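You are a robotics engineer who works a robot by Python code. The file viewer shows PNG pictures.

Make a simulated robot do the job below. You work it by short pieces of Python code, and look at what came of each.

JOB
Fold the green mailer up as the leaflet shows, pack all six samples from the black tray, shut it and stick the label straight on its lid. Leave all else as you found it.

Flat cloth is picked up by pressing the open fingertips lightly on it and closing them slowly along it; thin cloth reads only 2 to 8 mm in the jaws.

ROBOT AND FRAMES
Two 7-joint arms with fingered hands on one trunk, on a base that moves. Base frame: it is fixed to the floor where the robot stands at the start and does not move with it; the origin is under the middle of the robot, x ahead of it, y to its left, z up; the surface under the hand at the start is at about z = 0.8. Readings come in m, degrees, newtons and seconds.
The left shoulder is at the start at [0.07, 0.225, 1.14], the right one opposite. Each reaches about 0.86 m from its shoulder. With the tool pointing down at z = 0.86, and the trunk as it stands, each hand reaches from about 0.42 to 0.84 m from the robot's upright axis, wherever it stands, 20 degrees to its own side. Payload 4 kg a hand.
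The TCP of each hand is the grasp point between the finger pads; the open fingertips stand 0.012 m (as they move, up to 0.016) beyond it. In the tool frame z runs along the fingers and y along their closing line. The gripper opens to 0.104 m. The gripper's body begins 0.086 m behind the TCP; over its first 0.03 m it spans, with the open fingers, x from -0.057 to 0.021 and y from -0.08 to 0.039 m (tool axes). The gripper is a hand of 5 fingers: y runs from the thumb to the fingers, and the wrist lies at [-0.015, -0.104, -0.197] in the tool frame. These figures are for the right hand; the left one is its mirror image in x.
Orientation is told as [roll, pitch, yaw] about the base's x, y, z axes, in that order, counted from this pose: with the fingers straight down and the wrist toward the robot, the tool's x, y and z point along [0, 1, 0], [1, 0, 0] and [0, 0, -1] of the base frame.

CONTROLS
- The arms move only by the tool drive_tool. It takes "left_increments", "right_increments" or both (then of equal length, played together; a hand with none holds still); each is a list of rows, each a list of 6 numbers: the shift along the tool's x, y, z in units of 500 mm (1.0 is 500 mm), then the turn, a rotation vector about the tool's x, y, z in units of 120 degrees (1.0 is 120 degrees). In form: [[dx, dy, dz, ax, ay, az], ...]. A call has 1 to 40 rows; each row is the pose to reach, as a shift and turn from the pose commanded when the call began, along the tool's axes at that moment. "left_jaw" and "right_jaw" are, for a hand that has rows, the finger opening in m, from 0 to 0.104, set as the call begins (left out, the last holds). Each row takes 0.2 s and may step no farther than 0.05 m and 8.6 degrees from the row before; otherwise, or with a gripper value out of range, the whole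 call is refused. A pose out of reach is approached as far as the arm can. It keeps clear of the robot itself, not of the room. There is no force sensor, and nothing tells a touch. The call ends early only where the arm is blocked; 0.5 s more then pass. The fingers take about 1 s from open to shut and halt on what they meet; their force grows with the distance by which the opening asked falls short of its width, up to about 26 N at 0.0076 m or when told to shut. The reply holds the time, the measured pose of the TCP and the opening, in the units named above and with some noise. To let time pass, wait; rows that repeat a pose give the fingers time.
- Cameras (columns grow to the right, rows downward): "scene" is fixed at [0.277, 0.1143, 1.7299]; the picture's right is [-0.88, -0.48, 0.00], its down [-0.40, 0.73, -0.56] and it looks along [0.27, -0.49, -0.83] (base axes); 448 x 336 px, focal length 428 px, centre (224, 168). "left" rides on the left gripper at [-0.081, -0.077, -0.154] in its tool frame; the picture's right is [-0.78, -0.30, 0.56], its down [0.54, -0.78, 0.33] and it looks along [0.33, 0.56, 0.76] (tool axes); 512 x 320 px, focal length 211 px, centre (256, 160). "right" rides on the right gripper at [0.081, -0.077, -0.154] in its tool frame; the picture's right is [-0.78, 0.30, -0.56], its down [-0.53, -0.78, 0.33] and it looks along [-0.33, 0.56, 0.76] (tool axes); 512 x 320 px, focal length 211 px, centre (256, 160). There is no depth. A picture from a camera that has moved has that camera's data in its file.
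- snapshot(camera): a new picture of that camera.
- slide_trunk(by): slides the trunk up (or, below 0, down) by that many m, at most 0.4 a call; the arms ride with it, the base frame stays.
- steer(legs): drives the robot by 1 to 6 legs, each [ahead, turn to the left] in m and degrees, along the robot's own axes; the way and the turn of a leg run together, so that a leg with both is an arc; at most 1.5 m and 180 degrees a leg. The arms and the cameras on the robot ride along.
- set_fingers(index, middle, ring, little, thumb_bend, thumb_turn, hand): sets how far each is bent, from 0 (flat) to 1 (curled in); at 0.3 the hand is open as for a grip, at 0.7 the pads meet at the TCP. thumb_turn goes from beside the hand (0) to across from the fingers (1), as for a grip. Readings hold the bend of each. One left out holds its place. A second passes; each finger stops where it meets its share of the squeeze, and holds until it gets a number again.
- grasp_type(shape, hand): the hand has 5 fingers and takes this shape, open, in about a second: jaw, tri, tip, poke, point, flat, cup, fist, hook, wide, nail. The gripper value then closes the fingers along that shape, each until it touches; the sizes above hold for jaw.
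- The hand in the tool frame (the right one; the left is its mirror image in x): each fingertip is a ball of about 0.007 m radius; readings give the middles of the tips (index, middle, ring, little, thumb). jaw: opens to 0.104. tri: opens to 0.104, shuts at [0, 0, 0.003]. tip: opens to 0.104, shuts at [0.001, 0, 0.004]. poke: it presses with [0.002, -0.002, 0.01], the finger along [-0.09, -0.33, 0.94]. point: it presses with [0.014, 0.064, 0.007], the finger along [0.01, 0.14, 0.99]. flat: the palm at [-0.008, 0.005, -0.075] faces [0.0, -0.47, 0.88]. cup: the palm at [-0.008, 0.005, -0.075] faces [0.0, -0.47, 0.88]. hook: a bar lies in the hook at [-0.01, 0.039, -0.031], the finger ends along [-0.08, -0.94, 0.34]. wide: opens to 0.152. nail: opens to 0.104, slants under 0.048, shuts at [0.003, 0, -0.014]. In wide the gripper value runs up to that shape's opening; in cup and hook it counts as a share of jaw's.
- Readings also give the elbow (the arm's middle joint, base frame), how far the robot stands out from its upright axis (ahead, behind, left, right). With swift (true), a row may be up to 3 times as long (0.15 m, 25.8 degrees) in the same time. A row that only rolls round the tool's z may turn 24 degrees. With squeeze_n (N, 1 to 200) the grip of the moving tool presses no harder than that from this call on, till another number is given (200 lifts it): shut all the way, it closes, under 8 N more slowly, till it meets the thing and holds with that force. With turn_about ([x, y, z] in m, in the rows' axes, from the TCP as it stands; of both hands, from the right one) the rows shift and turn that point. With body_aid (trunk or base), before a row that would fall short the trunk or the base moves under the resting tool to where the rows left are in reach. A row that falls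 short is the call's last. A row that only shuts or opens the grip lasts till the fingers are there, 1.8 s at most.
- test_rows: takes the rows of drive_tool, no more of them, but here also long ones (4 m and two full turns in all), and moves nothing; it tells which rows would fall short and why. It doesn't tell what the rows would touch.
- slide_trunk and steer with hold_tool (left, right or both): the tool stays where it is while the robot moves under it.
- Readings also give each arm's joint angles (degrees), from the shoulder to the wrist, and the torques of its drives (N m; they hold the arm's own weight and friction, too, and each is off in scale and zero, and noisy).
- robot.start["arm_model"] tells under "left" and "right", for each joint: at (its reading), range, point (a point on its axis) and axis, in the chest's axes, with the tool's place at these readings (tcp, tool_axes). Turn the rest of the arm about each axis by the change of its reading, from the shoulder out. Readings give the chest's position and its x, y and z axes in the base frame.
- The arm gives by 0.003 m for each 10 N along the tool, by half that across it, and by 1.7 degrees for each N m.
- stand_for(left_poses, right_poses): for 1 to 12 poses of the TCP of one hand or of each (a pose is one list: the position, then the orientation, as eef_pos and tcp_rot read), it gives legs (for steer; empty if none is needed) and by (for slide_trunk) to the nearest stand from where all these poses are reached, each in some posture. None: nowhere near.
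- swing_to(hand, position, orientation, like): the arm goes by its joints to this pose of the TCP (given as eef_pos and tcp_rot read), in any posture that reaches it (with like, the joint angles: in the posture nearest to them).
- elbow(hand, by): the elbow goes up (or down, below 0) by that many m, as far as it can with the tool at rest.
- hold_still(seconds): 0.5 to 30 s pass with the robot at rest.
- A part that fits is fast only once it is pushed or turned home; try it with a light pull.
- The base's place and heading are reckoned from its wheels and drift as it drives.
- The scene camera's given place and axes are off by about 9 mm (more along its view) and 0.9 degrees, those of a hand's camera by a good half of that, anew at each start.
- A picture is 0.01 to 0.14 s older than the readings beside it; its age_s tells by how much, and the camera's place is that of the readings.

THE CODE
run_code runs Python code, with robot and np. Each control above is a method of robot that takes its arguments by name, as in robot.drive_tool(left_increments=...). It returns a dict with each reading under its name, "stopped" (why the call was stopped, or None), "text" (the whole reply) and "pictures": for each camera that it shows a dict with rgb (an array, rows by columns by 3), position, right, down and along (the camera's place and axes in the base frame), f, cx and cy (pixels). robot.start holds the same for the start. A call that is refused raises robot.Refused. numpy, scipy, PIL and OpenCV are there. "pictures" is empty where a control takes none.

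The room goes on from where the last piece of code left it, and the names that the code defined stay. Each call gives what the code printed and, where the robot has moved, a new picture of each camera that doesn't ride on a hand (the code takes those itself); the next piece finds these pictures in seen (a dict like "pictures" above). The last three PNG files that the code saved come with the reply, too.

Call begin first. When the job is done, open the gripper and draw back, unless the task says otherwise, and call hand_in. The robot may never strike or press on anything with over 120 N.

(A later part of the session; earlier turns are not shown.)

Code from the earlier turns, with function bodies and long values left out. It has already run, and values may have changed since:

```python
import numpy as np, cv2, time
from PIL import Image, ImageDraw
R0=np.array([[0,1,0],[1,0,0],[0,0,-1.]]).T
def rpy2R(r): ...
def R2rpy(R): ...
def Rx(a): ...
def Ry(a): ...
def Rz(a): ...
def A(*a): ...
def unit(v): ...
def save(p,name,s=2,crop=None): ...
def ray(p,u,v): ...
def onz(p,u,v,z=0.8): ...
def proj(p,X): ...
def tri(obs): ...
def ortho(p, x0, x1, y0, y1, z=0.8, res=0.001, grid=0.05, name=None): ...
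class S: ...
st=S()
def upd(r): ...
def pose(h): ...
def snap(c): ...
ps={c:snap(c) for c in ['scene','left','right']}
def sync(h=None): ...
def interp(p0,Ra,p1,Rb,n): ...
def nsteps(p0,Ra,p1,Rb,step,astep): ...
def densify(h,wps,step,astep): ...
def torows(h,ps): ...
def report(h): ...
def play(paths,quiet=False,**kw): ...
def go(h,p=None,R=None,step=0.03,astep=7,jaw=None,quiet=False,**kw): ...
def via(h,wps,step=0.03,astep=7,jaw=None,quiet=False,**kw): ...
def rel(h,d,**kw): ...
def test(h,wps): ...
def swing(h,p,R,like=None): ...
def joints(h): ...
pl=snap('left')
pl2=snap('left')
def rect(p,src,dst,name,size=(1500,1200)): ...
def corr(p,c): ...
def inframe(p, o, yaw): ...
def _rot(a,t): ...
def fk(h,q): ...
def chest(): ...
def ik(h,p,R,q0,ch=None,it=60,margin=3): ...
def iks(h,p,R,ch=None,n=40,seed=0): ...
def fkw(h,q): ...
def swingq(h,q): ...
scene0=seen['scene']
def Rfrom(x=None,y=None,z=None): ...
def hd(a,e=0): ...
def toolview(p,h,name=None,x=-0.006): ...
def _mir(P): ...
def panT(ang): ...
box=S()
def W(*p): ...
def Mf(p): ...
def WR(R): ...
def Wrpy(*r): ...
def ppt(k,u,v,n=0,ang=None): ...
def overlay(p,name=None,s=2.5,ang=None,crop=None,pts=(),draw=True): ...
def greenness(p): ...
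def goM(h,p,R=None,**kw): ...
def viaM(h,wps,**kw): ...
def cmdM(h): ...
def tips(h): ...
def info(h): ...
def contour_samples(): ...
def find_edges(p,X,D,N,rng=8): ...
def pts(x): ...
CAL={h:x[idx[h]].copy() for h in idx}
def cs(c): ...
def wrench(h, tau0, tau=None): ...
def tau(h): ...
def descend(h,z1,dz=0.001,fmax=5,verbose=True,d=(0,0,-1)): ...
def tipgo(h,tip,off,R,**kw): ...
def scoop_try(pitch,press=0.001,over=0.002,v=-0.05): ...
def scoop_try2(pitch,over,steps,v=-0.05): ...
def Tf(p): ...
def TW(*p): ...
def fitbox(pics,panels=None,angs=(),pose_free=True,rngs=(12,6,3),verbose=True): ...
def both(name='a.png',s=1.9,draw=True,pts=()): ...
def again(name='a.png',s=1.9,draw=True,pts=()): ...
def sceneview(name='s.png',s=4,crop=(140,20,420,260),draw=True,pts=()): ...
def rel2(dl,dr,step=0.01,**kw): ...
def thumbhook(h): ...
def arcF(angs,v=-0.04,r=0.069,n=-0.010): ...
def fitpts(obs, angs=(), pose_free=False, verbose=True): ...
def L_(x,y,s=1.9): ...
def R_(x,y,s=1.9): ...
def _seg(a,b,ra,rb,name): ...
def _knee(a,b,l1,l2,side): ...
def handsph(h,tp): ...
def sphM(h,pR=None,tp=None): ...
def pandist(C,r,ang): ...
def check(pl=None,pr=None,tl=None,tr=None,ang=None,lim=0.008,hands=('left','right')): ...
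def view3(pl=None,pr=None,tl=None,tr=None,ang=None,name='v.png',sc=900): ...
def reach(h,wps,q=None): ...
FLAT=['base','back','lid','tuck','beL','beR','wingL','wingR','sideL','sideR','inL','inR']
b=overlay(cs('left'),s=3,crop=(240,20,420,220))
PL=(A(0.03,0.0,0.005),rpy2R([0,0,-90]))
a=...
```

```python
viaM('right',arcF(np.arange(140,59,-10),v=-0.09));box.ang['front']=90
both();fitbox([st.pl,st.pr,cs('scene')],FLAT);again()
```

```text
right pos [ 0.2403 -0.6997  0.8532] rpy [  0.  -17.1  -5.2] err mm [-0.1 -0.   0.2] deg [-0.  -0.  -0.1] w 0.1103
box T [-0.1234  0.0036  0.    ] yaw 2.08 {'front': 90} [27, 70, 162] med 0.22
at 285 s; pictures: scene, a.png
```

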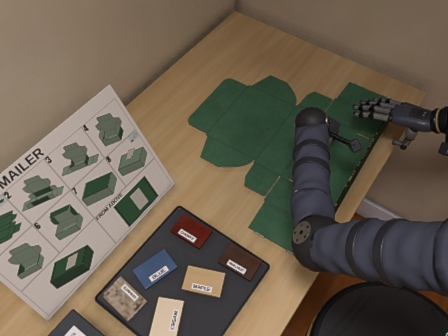

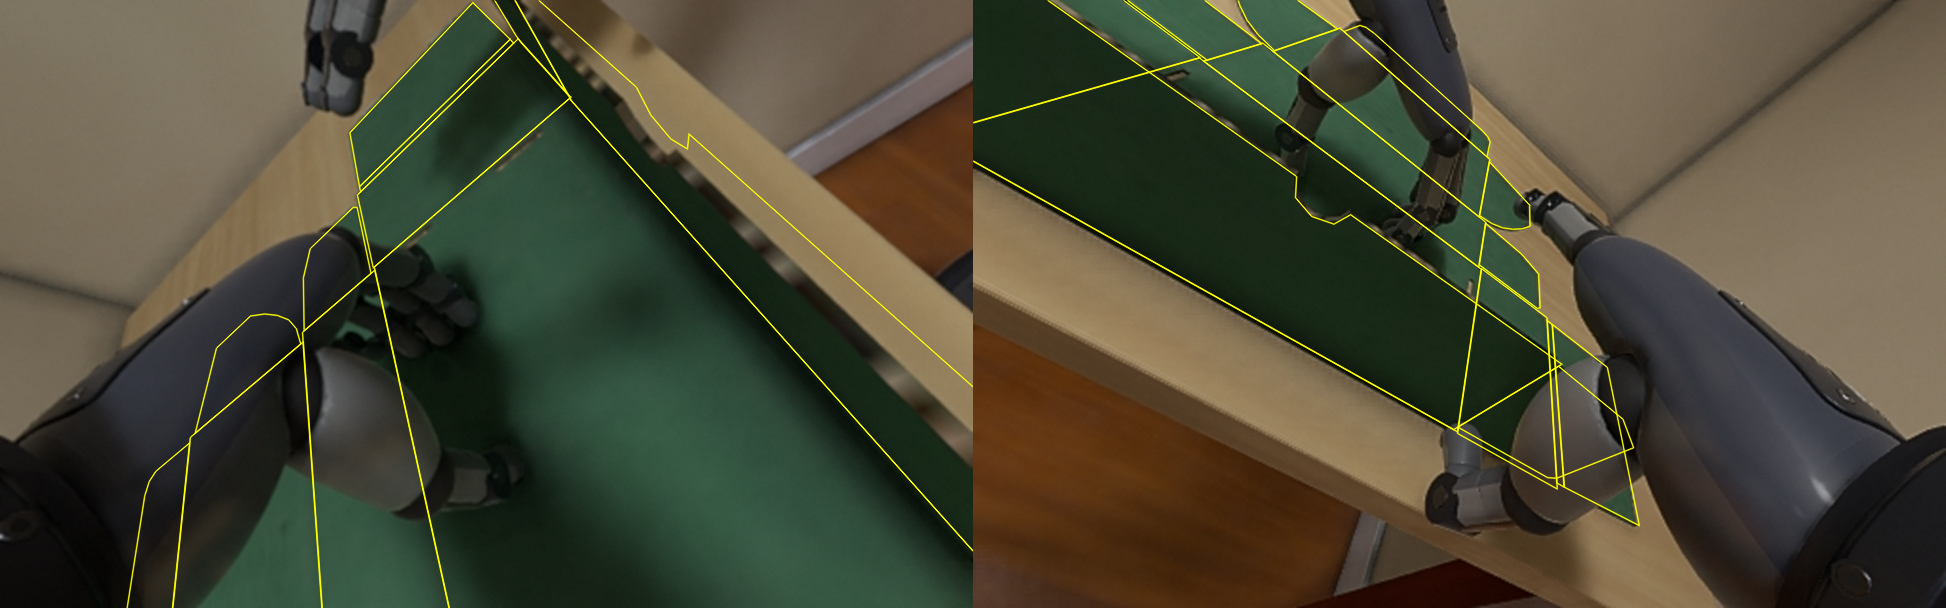

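```python
box.ang['front']=94
lib11=r'''
FL_f=unit(A(0,0.76,0.65));FL_m=unit(A(0,-0.65,0.76))
def Rflat(f,m):
    # orientation with the flat hand's length along f and its palm facing m
    f=unit(f);m=unit(np.array(m)-f*(f@np.array(m)))
    return np.stack([f,m,np.cross(f,m)],1)@np.stack([FL_f,FL_m,np.cross(FL_f,FL_m)],1).T
'''
open('lib11.py','w').write(lib11); exec(lib11)
TPL=np.array([[-0.009,0.079,-0.008],[0.010,0.085,-0.004],[0.030,0.080,-0.009],[0.049,0.067,-0.026],[-0.041,0.057,-0.047]])
def backpose(th,r,v=0.095,inc=14,head=-88,roll=None,n=-0.010):
    roll=th if roll is None else roll
    f=hd(head,-inc);m=A(-np.sin(np.radians(roll)),0,np.cos(np.radians(roll)))
    R=Rflat(f,m);c=ppt('back',0.082+r,v,n,{'back':th})
    return c-R@TPL[1],R
c,C=chest();ch=(c-A(0,0,0.08),C)
for th,r in ((22,0.135),(60,0.10),(90,0.085),(130,0.085)):
    p,R=backpose(th,r);print(th,check((p,R),(A(-0.3,-0.2,0.2),R0),TPL,ang={'front':94,'back':th},hands=['left']))
    sol=iks('left',W(p),WR(R),ch,n=25)
    for q,P,mg in sorted(sol,key=lambda a:-a[2])[:4]: print('   ',np.round(q),Tf(P[3]),Tf(P[5]),round(mg))
```

```text
22 LR 513(rT,iT) | l-lid:iT-3,i2-2,rT-1,mT+0 | l-wingL:t1-9,t2-7,palm-4,t0-3
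    [  50.   23.  -68.   34.  -18.   71. -140.] [-0.192   0.4535  0.2315] [0.069  0.3731 0.0836] 32
    [  43.   17.  -35.   34.  -51.   76. -132.] [-0.2115  0.4324  0.2025] [0.0692 0.3731 0.0835] 32
    [  44.   19.  -40.   34.  -46.   75. -133.] [-0.2088  0.4368  0.2064] [0.0692 0.3731 0.0835] 32
    [  46.   21.  -50.   34.  -35.   73. -135.] [-0.2028  0.4446  0.2152] [0.0693 0.3731 0.0835] 32
60 LR 454(mT,iT) | l-back:rT-1,r2+2,lT+3,l2+8 | l-lid:iT-2,i2-1,rT-1,mT+0 | l-beL:lT+1,l2+2,r2+7,l1+7 | l-wingL:t0-11,t1-9,t2+0,i2+1
    [ 25.  16. -12.  69. 101. -82.  33.] [-0.2876  0.4465  0.144 ] [0.0131 0.3696 0.1316] 33
    [  24.   10.   -3.   69.  -87.   88. -146.] [-0.2939  0.4178  0.1361] [0.0129 0.3696 0.1316] 26
    [  29.   27.  -31.   69.  -60.   70. -151.] [-0.2679  0.4959  0.1721] [0.013  0.3696 0.1315] 21
    [ 24.   4.   7.  69.  84. -94.  34.] [-0.297   0.3866  0.133 ] [0.0131 0.3696 0.1316] 21
90 LR 413(iT,iT) | l-back:rT+0,mT+1,r2+3,m2+4 | l-lid:iT-1,mT+0,i2+1,m2+3 | l-beL:lT+4,l2+6 | l-wingL:t0-1,t1+2,i2+4,t2+8
    [ 29.  37. -44.  83. 124. -59.   3.] [-0.277   0.5476  0.1937] [-0.0299  0.3655  0.1457] 40
    [ 17.  19. -13.  83.  97. -80.  12.] [-0.3226  0.4686  0.1313] [-0.0299  0.3655  0.1457] 35
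    [ 17.  15.  -8.  83.  92. -84.  12.] [-0.3287  0.4478  0.1239] [-0.0299  0.3655  0.1457] 31
    [ 16.   4.   6.  83.  79. -96.  11.] [-0.338   0.3903  0.1146] [-0.03    0.3656  0.1457] 19
130 LR 375(iT,iT) | l-back:mT+1,rT+1,m2+5,r2+5 | l-lid:mT+0,iT+0,i2+3,m2+4 | l-wingL:i2+7
    [ 17.  38. -37.  96. 106. -55. -23.] [-0.322   0.5628  0.1756] [-0.0889  0.3594  0.1477] 48
    [ 26.  45. -52.  96. 117. -46. -28.] [-0.2946  0.5839  0.2093] [-0.0889  0.3594  0.1477] 47
    [  6.  12.  -5.  96.  79. -85. -22.] [-0.3847  0.4445  0.106 ] [-0.0889  0.3594  0.1477] 30
    [ 43.  50. -77.  96. 138. -35. -41.] [-0.2517  0.597   0.2642] [-0.0889  0.3594  0.1477] 26
at 285 s; pictures: none, as the robot has not moved
```

```python
q1,q2,q0_=corr(pl,CAL['left']),corr(pl2,CAL['left']),corr(ps['left'],CAL['left']);sc0=corr(scene0,CAL['scene'])
print(Tf(tri([(q1,522/3,321/3),(q0_,450/2.5,173/2.5)])[0]),Tf(tri([(q1,835/3,760/3),(q0_,660/2.5,418/2.5)])[0]))
print(Tf(tri([(q2,905/3,112/3),(sc0,110,84.5)])[0]),Tf(tri([(q2,1405/3,540/3),(q0_,1120/2.5,183/2.5)])[0]))
goM('right',(-0.17,-0.1,0.16),rpy2R([0,-10,0]),quiet=True)
rel('left',(0,0,0.12),quiet=True)
upd(robot.grasp_type(shape='flat',hand='left'));upd(robot.hold_still(seconds=1))
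upd(robot.set_fingers(hand='left',index=0.12,middle=0.15,ring=0.12,little=0.05,thumb_bend=0,thumb_turn=0));upd(robot.hold_still(seconds=2));print(st.r['left_bend'],st.r['left_fingertips'])
upd(robot.grasp_type(shape='jaw',hand='right'))
both(draw=False)
```

```text
[0.3133 0.7203 0.2638] [0.164  0.7163 0.0066]
[0.311  0.3043 0.2647] [0.1606 0.3039 0.0068]
[0.11, 0.15, 0.12, 0.05, 0.05, 0.0] [[-0.0087, 0.0823, -0.0109], [0.0102, 0.0852, -0.0033], [0.0294, 0.0838, -0.0122], [0.0544, 0.0735, -0.0326], [-0.1071, -0.0449, -0.0891]]
at 293 s; pictures: scene, a.png
```

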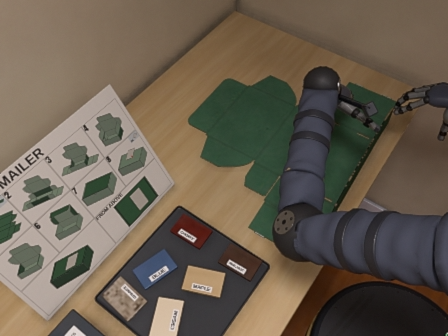

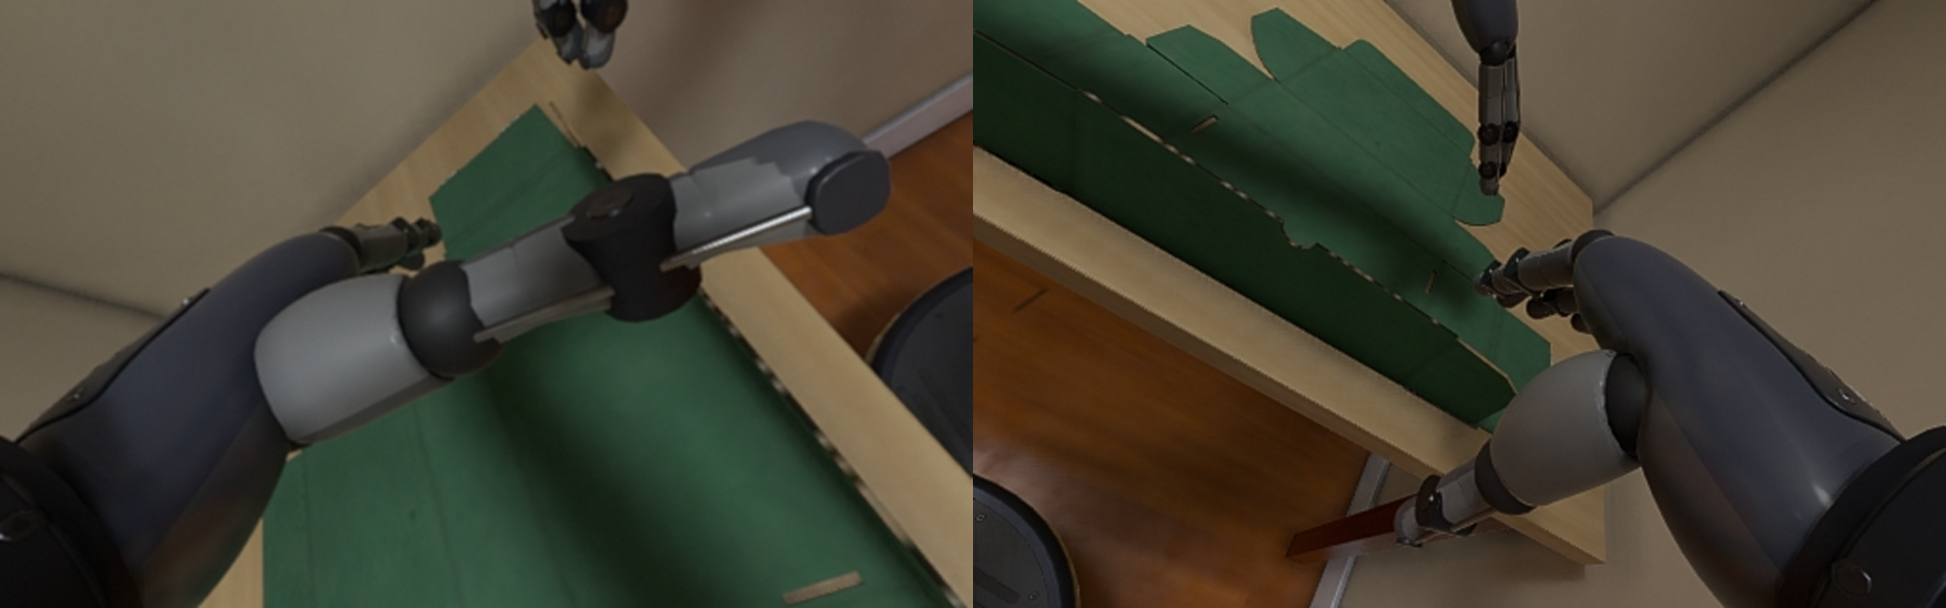

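```python
lib12=r'''
_check0=check
def check(pl=None,pr=None,tl=None,tr=None,ang=None,lim=0.008,hands=('left','right')):
    msg=_check0(pl,pr,tl,tr,ang,lim,hands)
    for h,pp,tt in (('left',pl,tl),('right',pr,tr)):
        if h not in hands: continue
        C,r,n=sphM(h,pp,tt);T=Tf(W(C))
        e=unit(A(0.15,0,0.258));nn=A(-e[2],0,e[0]);D=T-A(0.158,0,0)
        a=D@e;d=np.sqrt(np.maximum(0,np.maximum(-a,a-0.3))**2+np.maximum(0,np.maximum(0.304-T[:,1],T[:,1]-0.72))**2+np.maximum(0,D@nn)**2)-r
        if d.min()<0.03: msg+=' | %s-LEAFLET:%s%+d'%(h[0],n[d.argmin()],d.min()*1000)
        d=np.linalg.norm(np.maximum(0,np.maximum(A(-0.153,0.348,-1)-T,T-A(0.12,0.64,0.016))),axis=1)-r
        if d.min()<0.02: msg+=' | %s-TRAY:%s%+d'%(h[0],n[d.argmin()],d.min()*1000)
    return msg
def testM(h,wps):
    t=test(h,[(W(p),WR(R)) for p,R in wps]);return t.split('\n'+h+' fingertips')[0]
def simM(h,wps,step=0.03,astep=8,every=3,ang=None,**kw):
    ps=densify(h,[(W(p),WR(R)) for p,R in wps],step,astep);q=joints(h)
    for i,(p,R) in enumerate(ps):
        q,e,P=ik(h,p,R,q)
        if i%every==0 or i==len(ps)-1:
            pm=(Mf(p),Rz(-box.yaw)@R)
            print(i,np.round(q),'E' if e>1e-3 else '',np.round(Tf(P[3]),2),check(**{'pl' if h=='left' else 'pr':pm},ang=ang,hands=[h],**kw))
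'''
open('lib12.py','w').write(lib12); exec(lib12)
r=upd(robot.slide_trunk(by=-0.08,hold_tool='both'));print(r['stopped'],chest()[0]);report('left');report('right');sync()
upd(robot.set_fingers(hand='left',thumb_bend=0.15));upd(robot.hold_still(seconds=1));TPL=np.array(st.r['left_fingertips']);print(TPL)
p1,R1=backpose(22,0.125,head=-80,roll=14)
print(p1,check((p1,R1),ang={'front':94,'back':22},hands=['left']))
pw=p1+A(-0.03,0.11,0.03)
Rmid=Rflat(hd(-65,-25),A(-1,0,0))
wps=[(A(0.02,0.2,0.16),cmdM('left')[1]),(A(0.06,0.24,0.16),Rmid),(pw+A(0,0,0.06),R1),(pw,R1)]
simM('left',wps);print(testM('left',wps))
```

```text
None [-0.0696 -0.3853  1.3101]
left pos [ 0.369  -0.6222  0.9282] rpy [  0.    0.  -95.9] err mm [-1.7 -3.1 -1.2] deg [ 0.  -0.  -0.2] w 0.164
right pos [ 0.1796 -0.7018  0.9419] rpy [  0.1 -11.3  -5.2] err mm [ 16.   -1.  -22.5] deg [-0.  -1.3 -0. ] w 0.0961
[[-0.0087  0.0823 -0.0109]
 [ 0.0102  0.0852 -0.0033]
 [ 0.0294  0.0838 -0.0122]
 [ 0.0544  0.0735 -0.0326]
 [-0.1079 -0.0394 -0.0856]]
[0.1892 0.1401 0.1096] LR 341(lT,iT) | l-back:lT+0,l2+0 | l-lid:mT+0,rT+1,m2+2,r2+2 | l-beL:l1-6,palm-2,l2+0,lT+0 | l-wingL:i1+1,m1+3,r2+4,palm+4 | l-TRAY:wrist+12
0 [ 45.  16. -61.  90.  59. -66. -21.]  [-0.21  0.42  0.28] LR 105(iT,iT)
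3 [ 41.  30. -56. 103.  64. -67. -23.]  [-0.22  0.5   0.29] LR 152(iT,iT)
6 [ 37.  44. -51. 112.  73. -66. -28.]  [-0.25  0.58  0.32] LR 224(iT,iT)
9 [ 32.  46. -45. 106.  84. -62. -19.]  [-0.27  0.59  0.31] LR 254(iT,iT)
12 [ 27.  48. -40. 101.  93. -57. -10.]  [-0.29  0.6   0.31] LR 293(iT,iT)
15 [ 20.  49. -35.  98. 101. -51.   2.]  [-0.31  0.61  0.3 ] LR 333(iT,iT)
18 [ 13.  51. -32.  98. 107. -43.  15.]  [-0.34  0.62  0.3 ] LR 371(iT,iT)
21 [ 17.  46. -31.  86. 119. -52.  24.]  [-0.32  0.6   0.29] LR 384(mT,iT)
24 [ 21.  42. -32.  76. 128. -59.  35.]  [-0.31  0.58  0.28] LR 389(mT,iT)
27 [ 22.  39. -32.  69. 137. -62.  49.]  [-0.3   0.57  0.27] LR 386(rT,iT)
30 [ 23.  35. -33.  59. 141. -66.  55.]  [-0.29  0.54  0.26] LR 384(rT,iT)
31 [ 25.  31. -33.  51. 141. -70.  50.]  [-0.29  0.52  0.25] LR 389(rT,iT)
every row is in reach
at 296 s; pictures: scene
```

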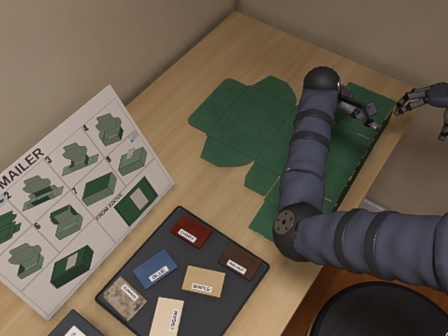

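```python
print(r['text'][:200]);info('right')
viaM('left',wps[:2],step=0.04);info('left')
goM('right',(-0.05,-0.06,0.14),rpy2R([0,0,0]));info('right')
r=upd(robot.slide_trunk(by=-0.07,hold_tool='both'));print(r['stopped'],chest()[0]);report('left');report('right');sync();info('left');info('right')
```

```text
time_s: 293.8
left_eef_pos: [0.369, -0.6222, 0.9282]
left_tcp_rot: [0.0, 0.0, -95.9]
left_gripper_width: 0.164
left_shape: fingers
left_bend: [0.11, 0.15, 0.12, 0.05, 0.05, 0.0]
left_fingertips: [[-0.
right q [-36.  36.  -3. 143.  11. -53.  22.] elbowM [-0.5947 -0.199   0.2808] tcpM [-0.154  -0.0996  0.1375]
left pos [ 0.4252 -0.3802  0.964 ] rpy [-65.4  11.8 -29.4] err mm [ 2.1  2.6 -0.4] deg [-0.1 -0.1  0.1] w 0.1596
left q [ 13.  51. -32.  98. 108. -43.  15.] elbowM [-0.193   0.6275  0.2997] tcpM [0.0618 0.2428 0.1596]
right pos [ 0.2871 -0.6708  0.9457] rpy [ 0.  -0.1 -5.3] err mm [0.4 0.9 1.3] deg [-0.  -0.1 -0.2] w 0.0961
right q [  2.  25. -21. 130.  14. -84.  21.] elbowM [-0.4144 -0.1789  0.2038] tcpM [-0.0497 -0.059   0.1413]
None [-0.07   -0.385   1.2393]
left pos [ 0.4227 -0.3813  0.9659] rpy [-65.3  11.7 -29.5] err mm [-0.4  1.5  1.5] deg [-0.1 -0.3 -0.1] w 0.1596
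right pos [ 0.2862 -0.6715  0.9453] rpy [ 0.  -0.2 -5.3] err mm [-0.5  0.2  0.9] deg [-0.  -0.2 -0.2] w 0.0961
left q [ 18.  57. -31. 106. 107. -43.  26.] elbowM [-0.1807  0.6492  0.263 ] tcpM [0.0594 0.2415 0.1615]
right q [ 11.  25. -19. 136.  19. -99.  22.] elbowM [-0.3676 -0.1876  0.1414] tcpM [-0.0505 -0.0598  0.1409]
at 306 s; pictures: scene
```

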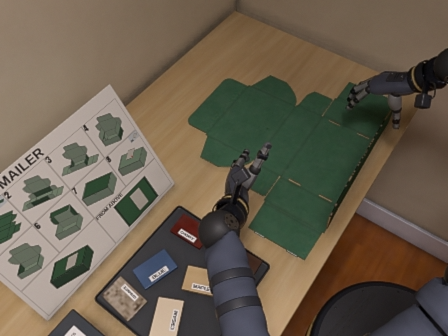

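```python
viaM('left',wps[2:3]);info('left')
r=upd(robot.elbow(hand='left',by=-0.06));info('left')
Rp=rpy2R([0,2,0]);pp=A(-0.0795,0.04,0.062)
Rl=Rx(8)@rpy2R([0,10,0])
wr=[(pp+A(0,0,0.06),Rp),(pp,Rp),(pp+A(0.02,0,0.13),Rl)]
simM('right',wr);print(testM('right',wr))
both()
```

```text
left pos [ 0.5249 -0.3812  1.0021] rpy [-156.9   52.9  -70.1] err mm [ 2.1  0.4 -1.9] deg [ 0.2  0.2 -0.2] w 0.1596
left q [ 24.  45. -32.  79. 142. -57.  69.] elbowM [-0.1514  0.5916  0.2201] tcpM [0.1612 0.2507 0.1977]
left q [ 17.  29.  -6.  79. 116. -71.  82.] elbowM [-0.1772  0.5297  0.1607] tcpM [0.1611 0.2502 0.1972]
0 [  11.   22.  -24.  137.   15. -101.   25.]  [-0.48 -0.18  0.13] LR 270(rT,iT)
3 [  11.   15.  -38.  138.    2. -106.   30.]  [-0.47 -0.14  0.12] LR 223(lT,iT)
6 [  8.  16. -38. 133.   3. -98.  31.]  [-0.49 -0.14  0.12] LR 222(lT,i2)
9 [  29.   22.  -39.  134.   28. -111.   46.]  [-0.39 -0.19  0.17] LR 217(rT,iT)
10 [  36.   24.  -40.  134.   38. -112.   52.]  [-0.37 -0.21  0.19] LR 220(rT,iT)
every row is in reach
at 312 s; pictures: scene, a.png
```

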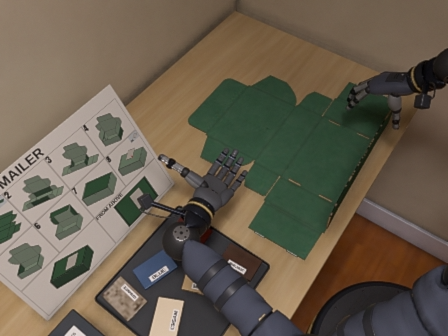

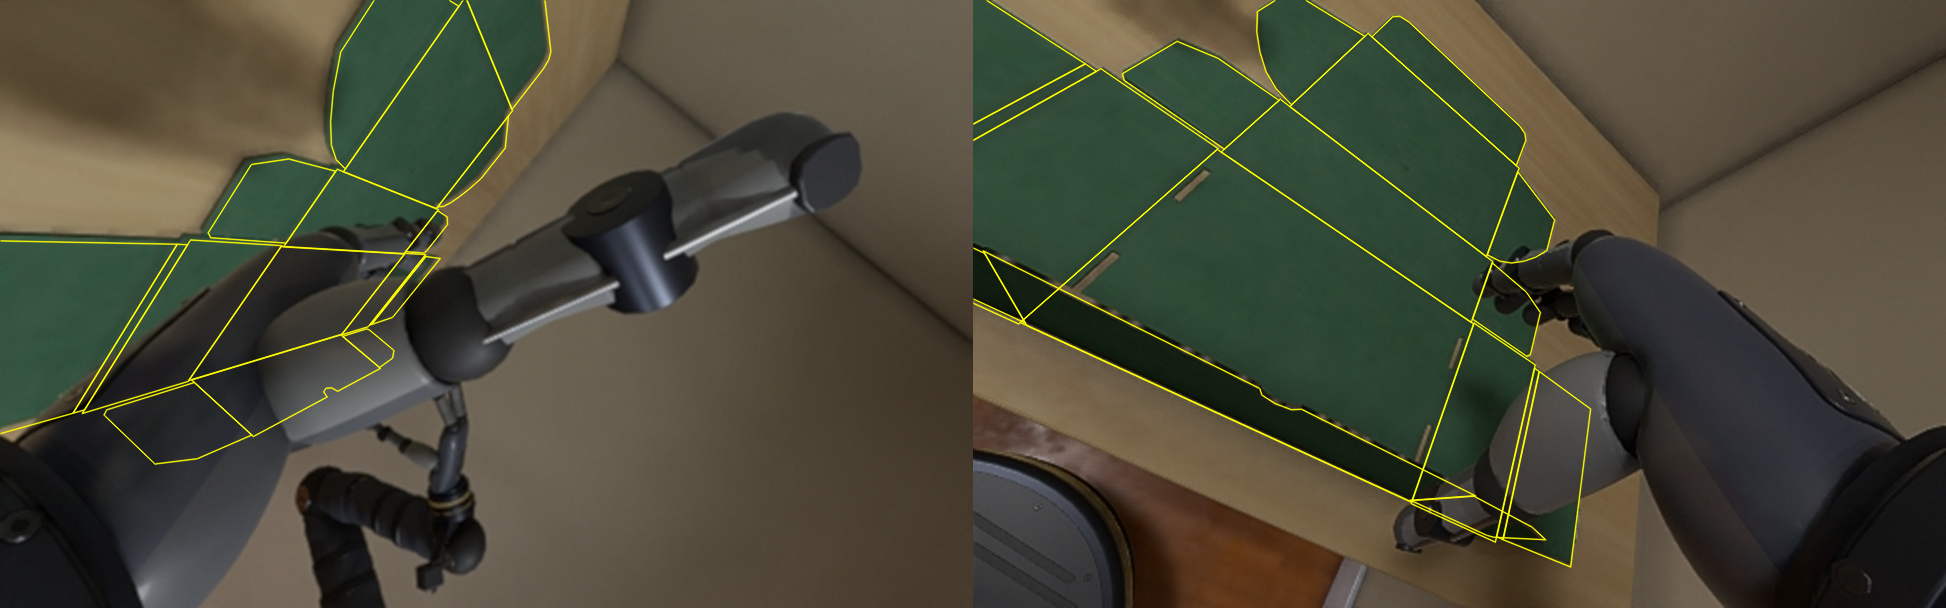

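```python
viaM('right',wr[:1],jaw=0.04);viaM('right',wr[1:2],step=0.015)
go('right',jaw=0.0,squeeze_n=12);upd(robot.hold_still(seconds=0.7));print(st.r['right_gripper_width'],st.r['right_fingertips'])
mid=interp(*wr[1],*wr[2],3)
viaM('right',mid[:1],step=0.01);print(st.r['right_gripper_width'])
both(draw=False)
```

```text
right pos [ 0.2649 -0.5702  0.9269] rpy [ 0.2  2.  -5. ] err mm [-1.4 -0.7  0.5] deg [ 0.2 -0.   0.1] w 0.0406
right pos [ 0.2643 -0.5703  0.8656] rpy [ 0.   2.1 -5. ] err mm [-2.  -0.8 -0.8] deg [0.  0.1 0.1] w 0.0404
right pos [ 0.2646 -0.5703  0.866 ] rpy [ 0.1  2.  -5.1] err mm [-1.7 -0.8 -0.4] deg [ 0.1 -0.   0. ] w 0.0
0.0 [[0.0066, 0.0021, 0.0037], [-0.0112, 0.0027, 0.0042], [-0.0264, 0.0024, 0.0018], [-0.0436, 0.0024, -0.0115], [0.0005, -0.0108, 0.0025]]
right pos [ 0.2734 -0.5704  0.9096] rpy [ 2.8  4.6 -4.3] err mm [ 0.5 -0.3 -0.1] deg [ 0.1 -0.1  0.5] w 0.0
0.0
at 321 s; pictures: scene, a.png
```

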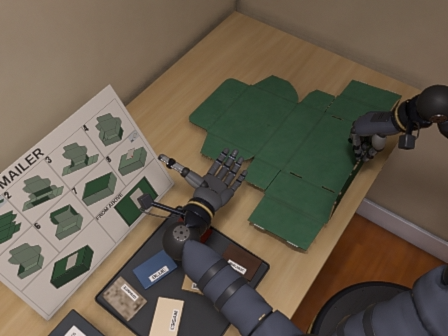

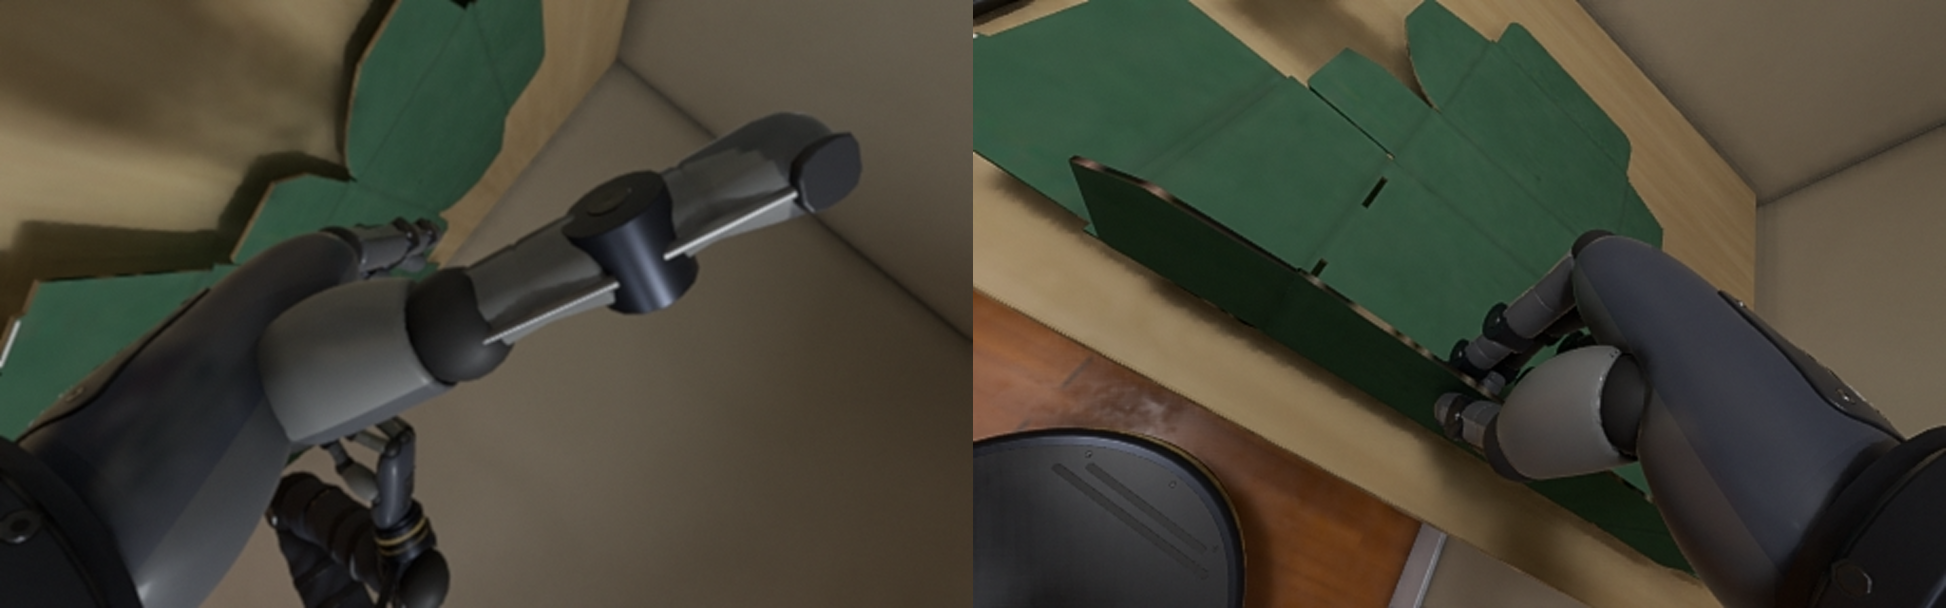

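```python
viaM('right',mid[1:],step=0.01);print(st.r['right_gripper_width']);info('right')
viaM('left',[(pw+A(0.01,0.01,0.0),R1)],step=0.015);info('left')
both(draw=False);sceneview(draw=False,s=3)
```

```text
right pos [ 0.2844 -0.5716  0.9955] rpy [ 7.8 10.  -3.5] err mm [-1.8 -0.3 -0.9] deg [-0.3  0.1  0.3] w 0.0
0.0
right q [  33.   20.  -36.  134.   34. -115.   48.] elbowM [-0.2568 -0.1794  0.18  ] tcpM [-0.0613  0.0395  0.1911]
left pos [ 0.5334 -0.3744  0.9414] rpy [-156.6   52.8  -70. ] err mm [-0.3 -1.8 -2.6] deg [ 0.2  0.  -0.3] w 0.1596
left q [ 19.  26.  -7.  65. 116. -75.  70.] elbowM [-0.1658  0.5128  0.1566] tcpM [0.1691 0.2582 0.137 ]
at 325 s; pictures: scene, a.png, s.png
```

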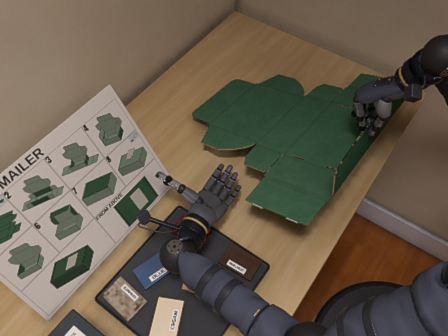

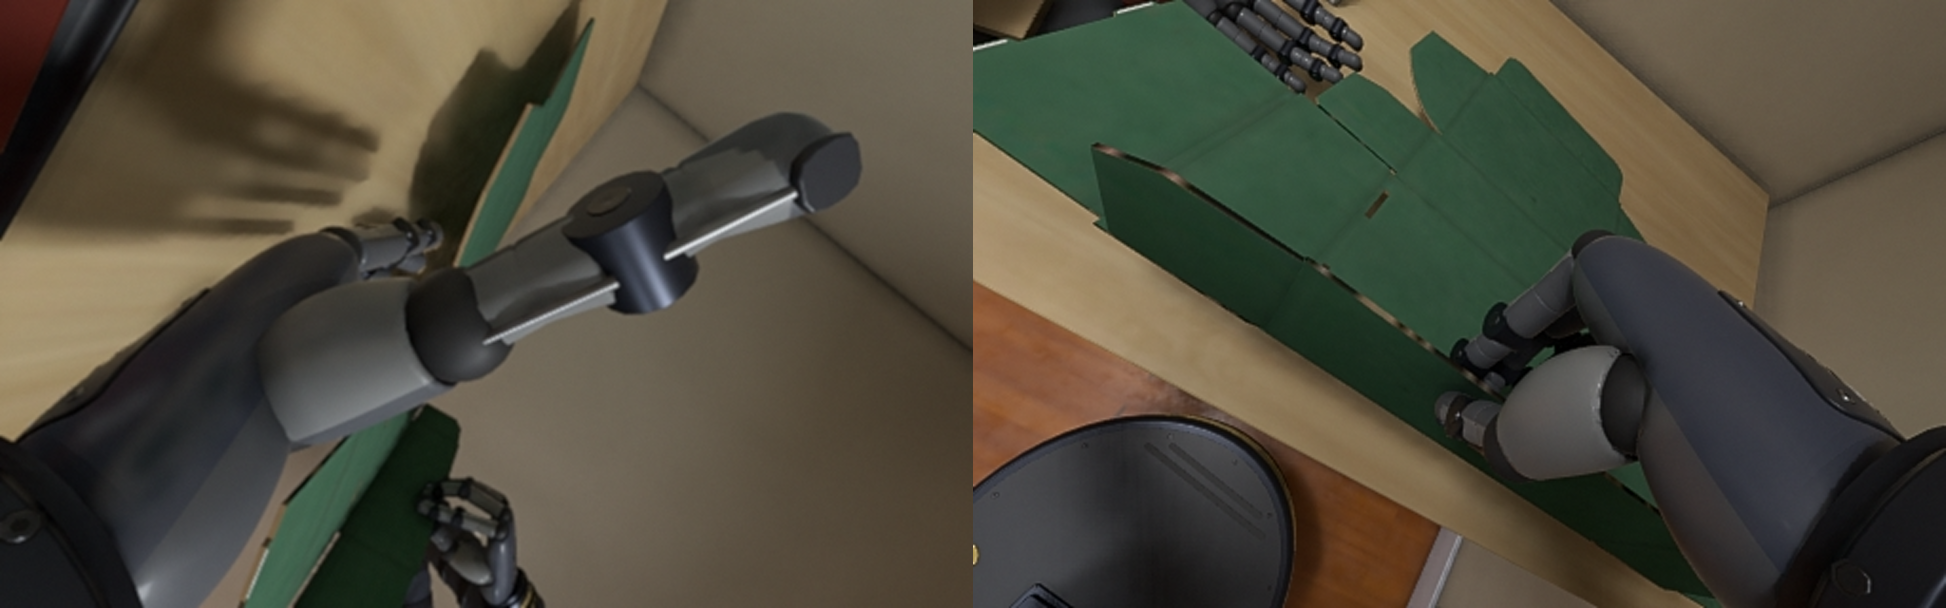

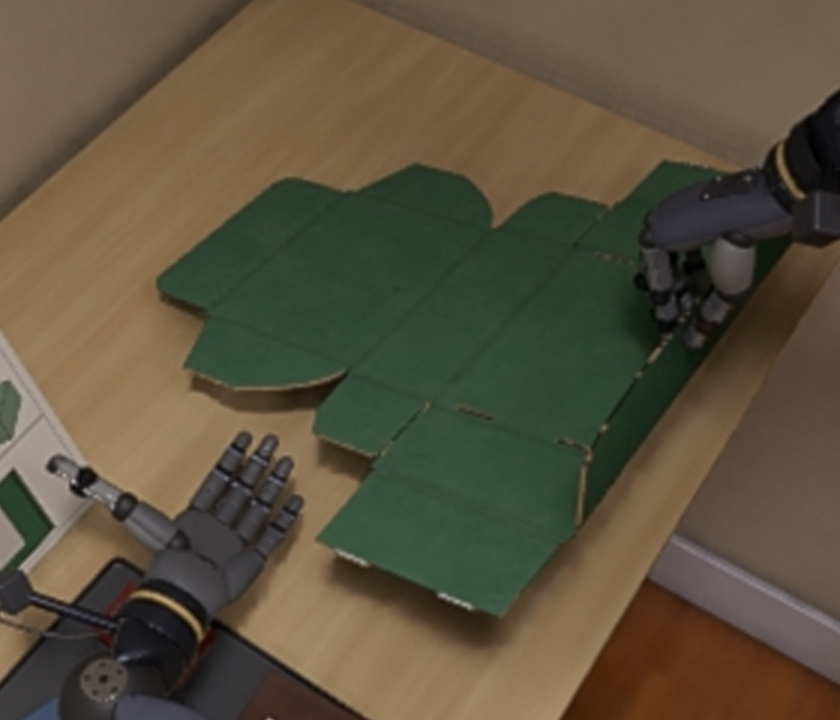

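```python
def S_(x,y,s=3,crop=(140,20)): return (x/s+crop[0],y/s+crop[1])
for nm,ob in dict(wing=[(st.pr,*R_(1434,32)),(st.ps,*S_(184,367)),(st.pl,*L_(528,104))],notch=[(st.pr,*R_(1438,133)),(st.ps,*S_(348,372))],ear=[(st.pr,*R_(1352,73)),(st.ps,*S_(313,431))],slit=[(st.pr,*R_(1394,174)),(st.ps,*S_(428,405))],inner=[(st.pr,*R_(1178,2)),(st.ps,*S_(317,540))]).items():
    X,e=tri(ob);print(nm,Mf(X),e)
print(Mf(tips('left')))
print(p1+TPL@R1.T)
```

```text
wing [0.2946 0.1782 0.0508] [0.0028, 0.0017, 0.003]
notch [0.166  0.1177 0.0721] [0.0008, 0.0008]
ear [0.1505 0.1987 0.0903] [0.0012, 0.0012]
slit [0.0868 0.1269 0.093 ] [0.0, 0.0]
inner [0.0887 0.2955 0.1163] [0.0002, 0.0002]
[[0.1991 0.2232 0.0675]
 [0.1813 0.2133 0.0649]
 [0.1628 0.2195 0.0564]
 [0.137  0.2395 0.0473]
 [0.2666 0.3625 0.1467]]
[[0.2195 0.105  0.0402]
 [0.2016 0.095  0.0376]
 [0.1832 0.1011 0.0291]
 [0.1573 0.1209 0.0199]
 [0.2868 0.2444 0.1191]]
at 325 s; pictures: none, as the robot has not moved
```

```python
viaM('left',[(p1+A(-0.015,0.10,0.004),R1),(p1,R1)],step=0.015);info('left');print(Mf(tips('left')))
sceneview('b.png',draw=False,s=3)
# lower the front; the blank will rest on the left fingers
dn=(A(-0.0795-0.006,0.04,0.066),rpy2R([0,-6,0]))
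viaM('right',[mid[1],mid[0],dn],step=0.012)
both(draw=False);sceneview(draw=False,s=3)
```

```text
left pos [ 0.5439 -0.4938  0.911 ] rpy [-157.3   52.7  -70.2] err mm [ 1.1  0.1 -3. ] deg [-0.1  0.4  0.1] w 0.1596
left q [ 27.  13. -12.  53. 110. -68.  65.] elbowM [-0.1357  0.4297  0.1575] tcpM [0.1902 0.1403 0.1066]
[[0.2201 0.105  0.0371]
 [0.2023 0.0951 0.0346]
 [0.1837 0.1011 0.0262]
 [0.1578 0.1209 0.0172]
 [0.2872 0.2452 0.1152]]
right pos [ 0.2586 -0.5681  0.8697] rpy [-0.1 -6.  -4.8] err mm [-1.7  0.9 -0.7] deg [-0.1  0.   0.3] w 0.0
at 331 s; pictures: scene, b.png, a.png, s.png
```

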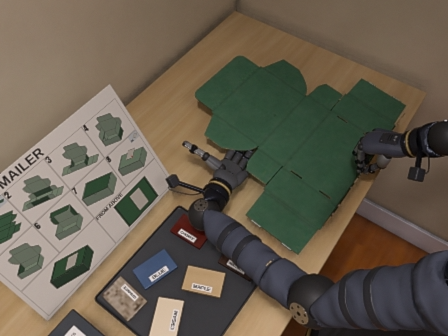

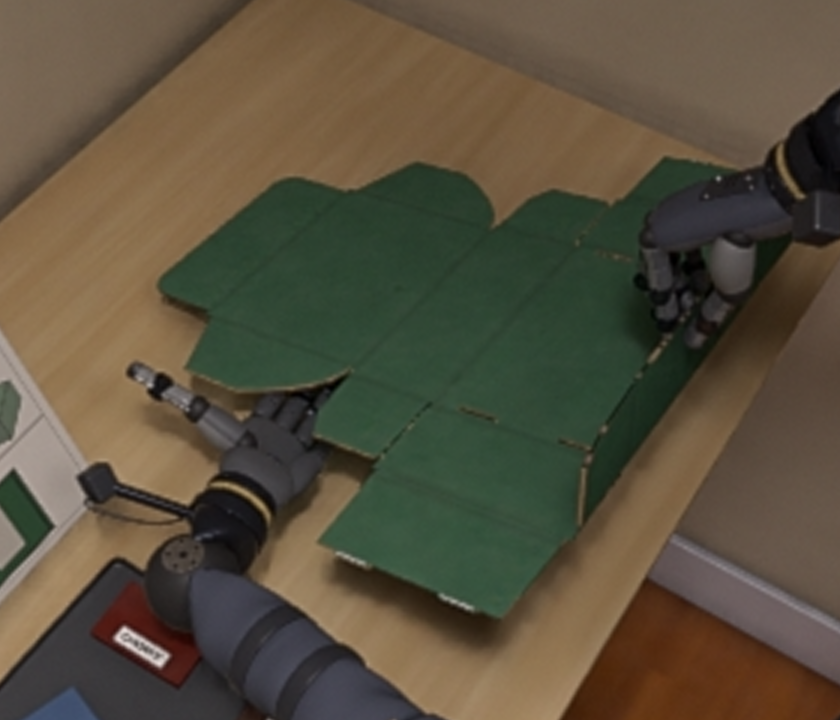

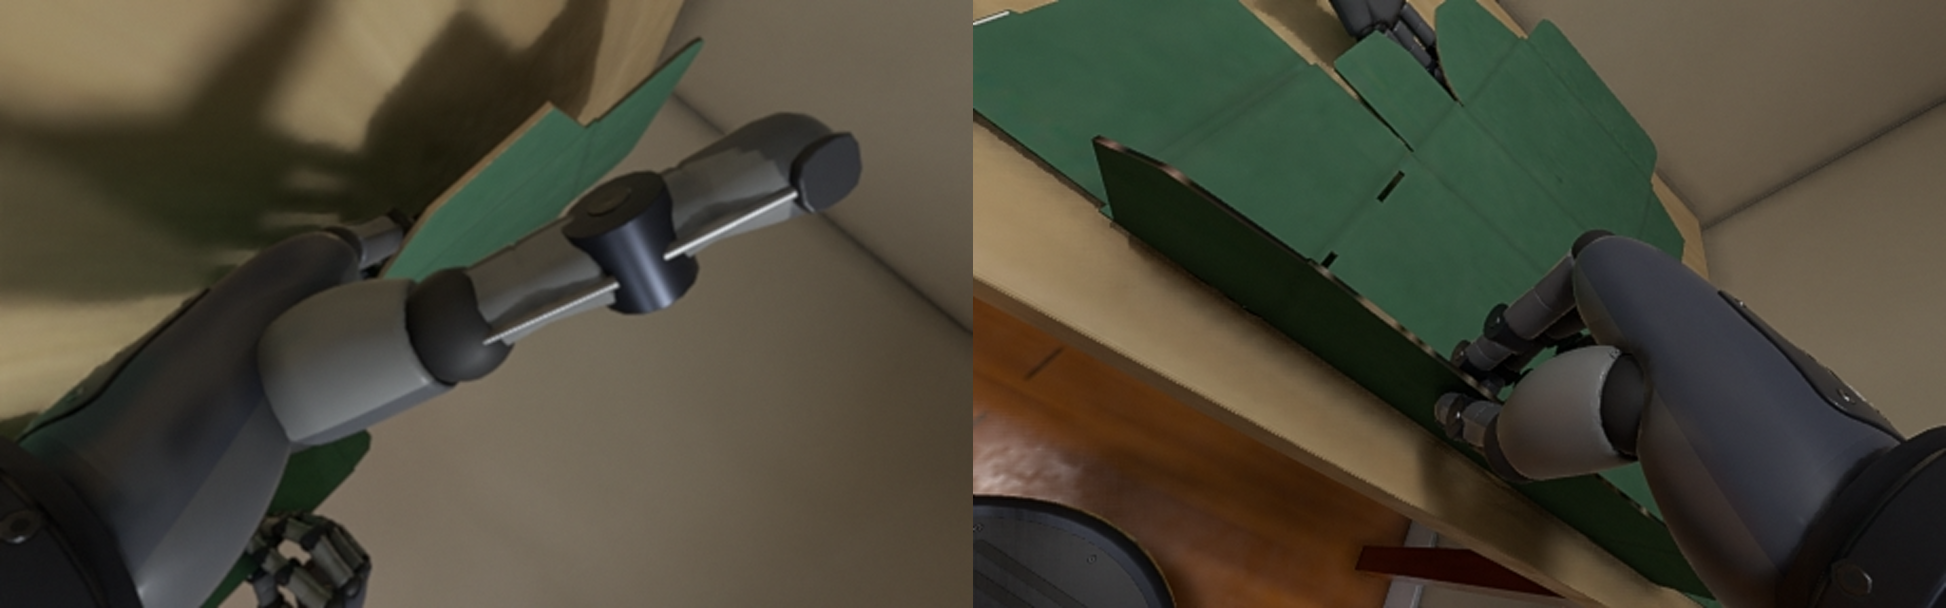

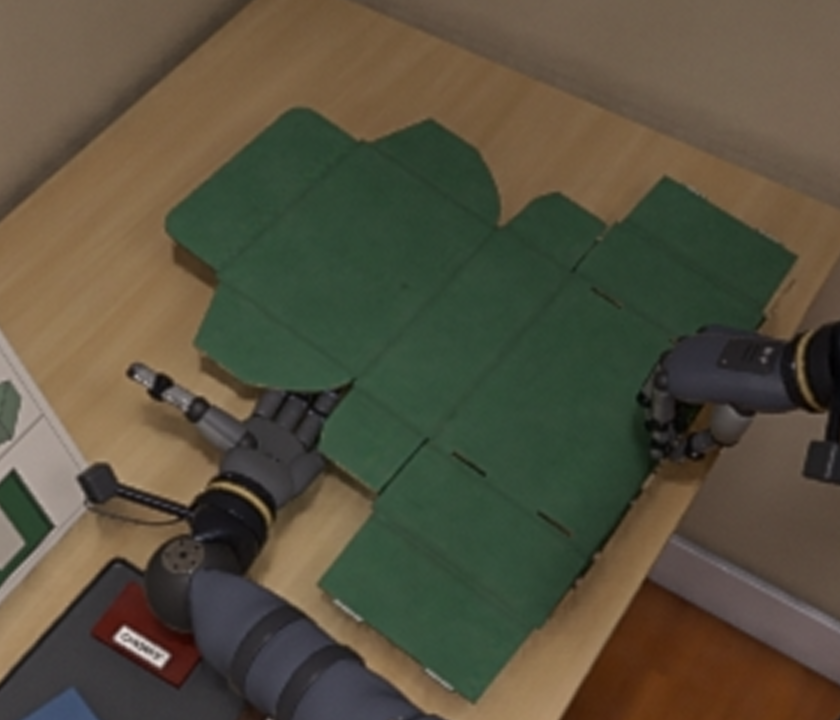

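```python
go('right',jaw=0.04,quiet=True);rel('right',(0,0,0.055),quiet=True)
PR=(A(-0.003,0.045,0.0055),rpy2R([0,0,0]))
goM('right',PR[0]+A(0,0,0.11),PR[1],jaw=0.074,squeeze_n=200,quiet=True);goM('right',PR[0]+A(0,0,0.04),quiet=True)
goM('right',PR[0]+A(0,0,0.008),step=0.006,quiet=True);goM('right',PR[0],step=0.002)
box.ang['back']=20
both();fitbox([st.pr,cs('scene')],['base','sideL','sideR','inL','inR']);again()
BA=[(30,0.122,20,-80),(45,0.105,36,-82),(60,0.092,52,-85),(75,0.085,68,-88),(90,0.082,84,-88)]
for th,r,ro,he in BA: print(th,check(backpose(th,r,head=he,roll=ro),ang={'front':94,'back':th}))
```

```text
right pos [ 0.3445 -0.5712  0.8137] rpy [ 0.2 -0.6 -4.8] err mm [1.6 0.2 3.8] deg [ 0.1 -0.6  0.3] w 0.0731
box T [-0.1302 -0.0035  0.    ] yaw -1.95 {'front': 94, 'back': 20} [5, 51] med 0.16
30 LR 101(lT,m1) | l-back:lT-1,l2+2 | l-lid:mT-4,m2-2,rT+0,r2+1 | l-beL:l1-6,lT-1,l2+0,palm+0 | l-wingL:i1+0,m1+2,m2+2,r2+3 | r-base:mT-5,iT-5,tT-4,rT-3 | r-table:mT-2
45 LR 88(rT,m1) | l-back:rT+2,lT+3,r2+3,l2+7 | l-lid:mT-4,m2-2,rT+1,r2+2 | l-beL:l1-6,palm-3,lT+1,l2+2 | l-wingL:m2+3,i1+3,r2+4,i2+4 | r-base:mT-5,iT-5,tT-4,rT-3 | r-table:mT-2
60 LR 74(rT,m1) | l-back:rT+2,r2+4,mT+6,m2+7 | l-lid:mT-4,m2-1,iT+3,i2+4 | l-beL:palm-2,l1-1,lT+4,l2+5 | l-wingL:m2+4,i2+6 | r-base:mT-5,iT-5,tT-4,rT-3 | r-table:mT-2
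75 LR 62(mT,m1) | l-back:mT-1,m2+1,rT+3,r2+5 | l-lid:mT-4,m2-1,iT+4,i2+5 | l-beL:palm+7 | l-wingL:m2+6,i2+8 | r-base:mT-5,iT-5,tT-4,rT-3 | r-table:mT-2
90 LR 43(mT,i1) | l-back:mT-3,m2+0,rT+4,r2+6 | l-lid:mT-4,m2-1,iT+4,i2+6 | l-wingL:m2+7 | r-base:mT-5,iT-5,tT-4,rT-3 | r-table:mT-2
at 339 s; pictures: scene, a.png
```

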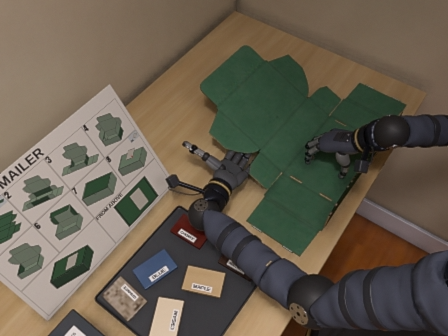

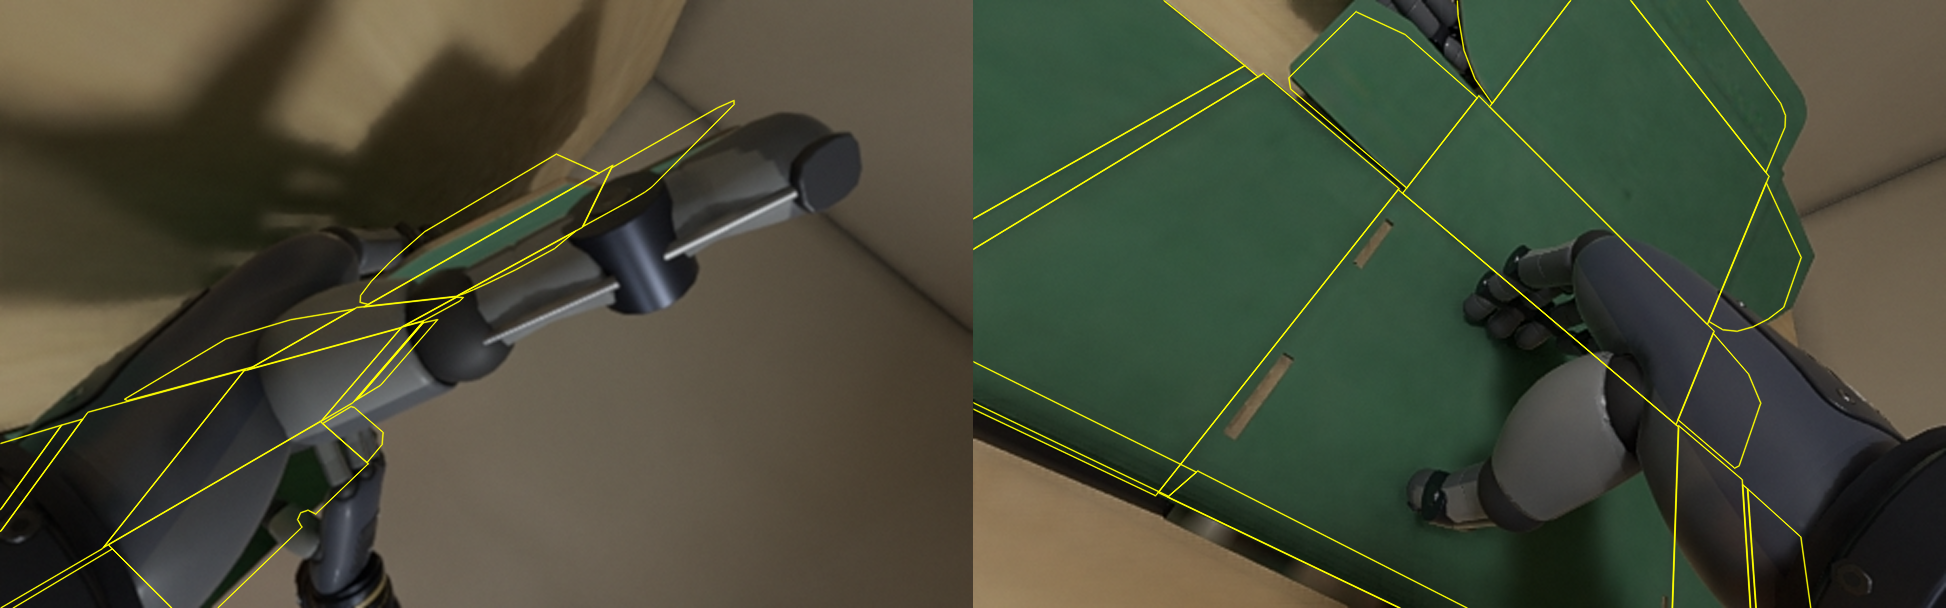

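```python
print(st.r['left_fingertips'],TPL)
wps=[backpose(th,r,head=he,roll=ro) for th,r,ro,he in BA]
print(testM('left',wps))
viaM('left',wps[:3],step=0.01,astep=4);box.ang['back']=56;info('left');print(st.r['left_fingertips'])
both('b.png')
viaM('left',wps[3:],step=0.01,astep=4);box.ang['back']=85;info('left');print(st.r['left_fingertips'])
both();fitbox([st.pr,cs('scene')],['base','sideL','sideR','inL','inR']);again()
```

```text
[[-0.0082, 0.0814, -0.0097], [0.0085, 0.0819, -0.0007], [0.0294, 0.0838, -0.0122], [0.0558, 0.0738, -0.035], [-0.1073, -0.0397, -0.086]] [[-0.0087  0.0823 -0.0109]
 [ 0.0102  0.0852 -0.0033]
 [ 0.0294  0.0838 -0.0122]
 [ 0.0544  0.0735 -0.0326]
 [-0.1079 -0.0394 -0.0856]]
every row is in reach
left pos [ 0.4487 -0.4969  0.9331] rpy [-109.8   33.8  -54.8] err mm [ 1.1  0.4 -2.5] deg [-0.1 -0.1  0.3] w 0.1607
left q [ 25.  16. -16.  66. 105. -78.  37.] elbowM [-0.1697  0.4417  0.1529] tcpM [0.093  0.1423 0.1287]
[[-0.0094, 0.0866, -0.0143], [0.0121, 0.0881, -0.0061], [0.031, 0.0856, -0.0125], [0.0561, 0.073, -0.0336], [-0.1073, -0.0397, -0.086]]
left pos [ 0.3921 -0.4794  0.9157] rpy [-85.   13.6 -55.1] err mm [ 1.   0.4 -0.9] deg [-0.5 -0.1  0.3] w 0.1592
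left q [ 21.  18. -17.  76. 100. -81.  12.] elbowM [-0.1879  0.4597  0.1459] tcpM [0.0343 0.1506 0.1113]
[[-0.0102, 0.0835, -0.0111], [0.0164, 0.0855, -0.0043], [0.0307, 0.0839, -0.0118], [0.0561, 0.073, -0.0336], [-0.1073, -0.0397, -0.086]]
box T [-0.1327 -0.0037  0.    ] yaw -1.9 {'front': 94, 'back': 85} [4, 46] med 0.11
at 346 s; pictures: scene, b.png, a.png
```

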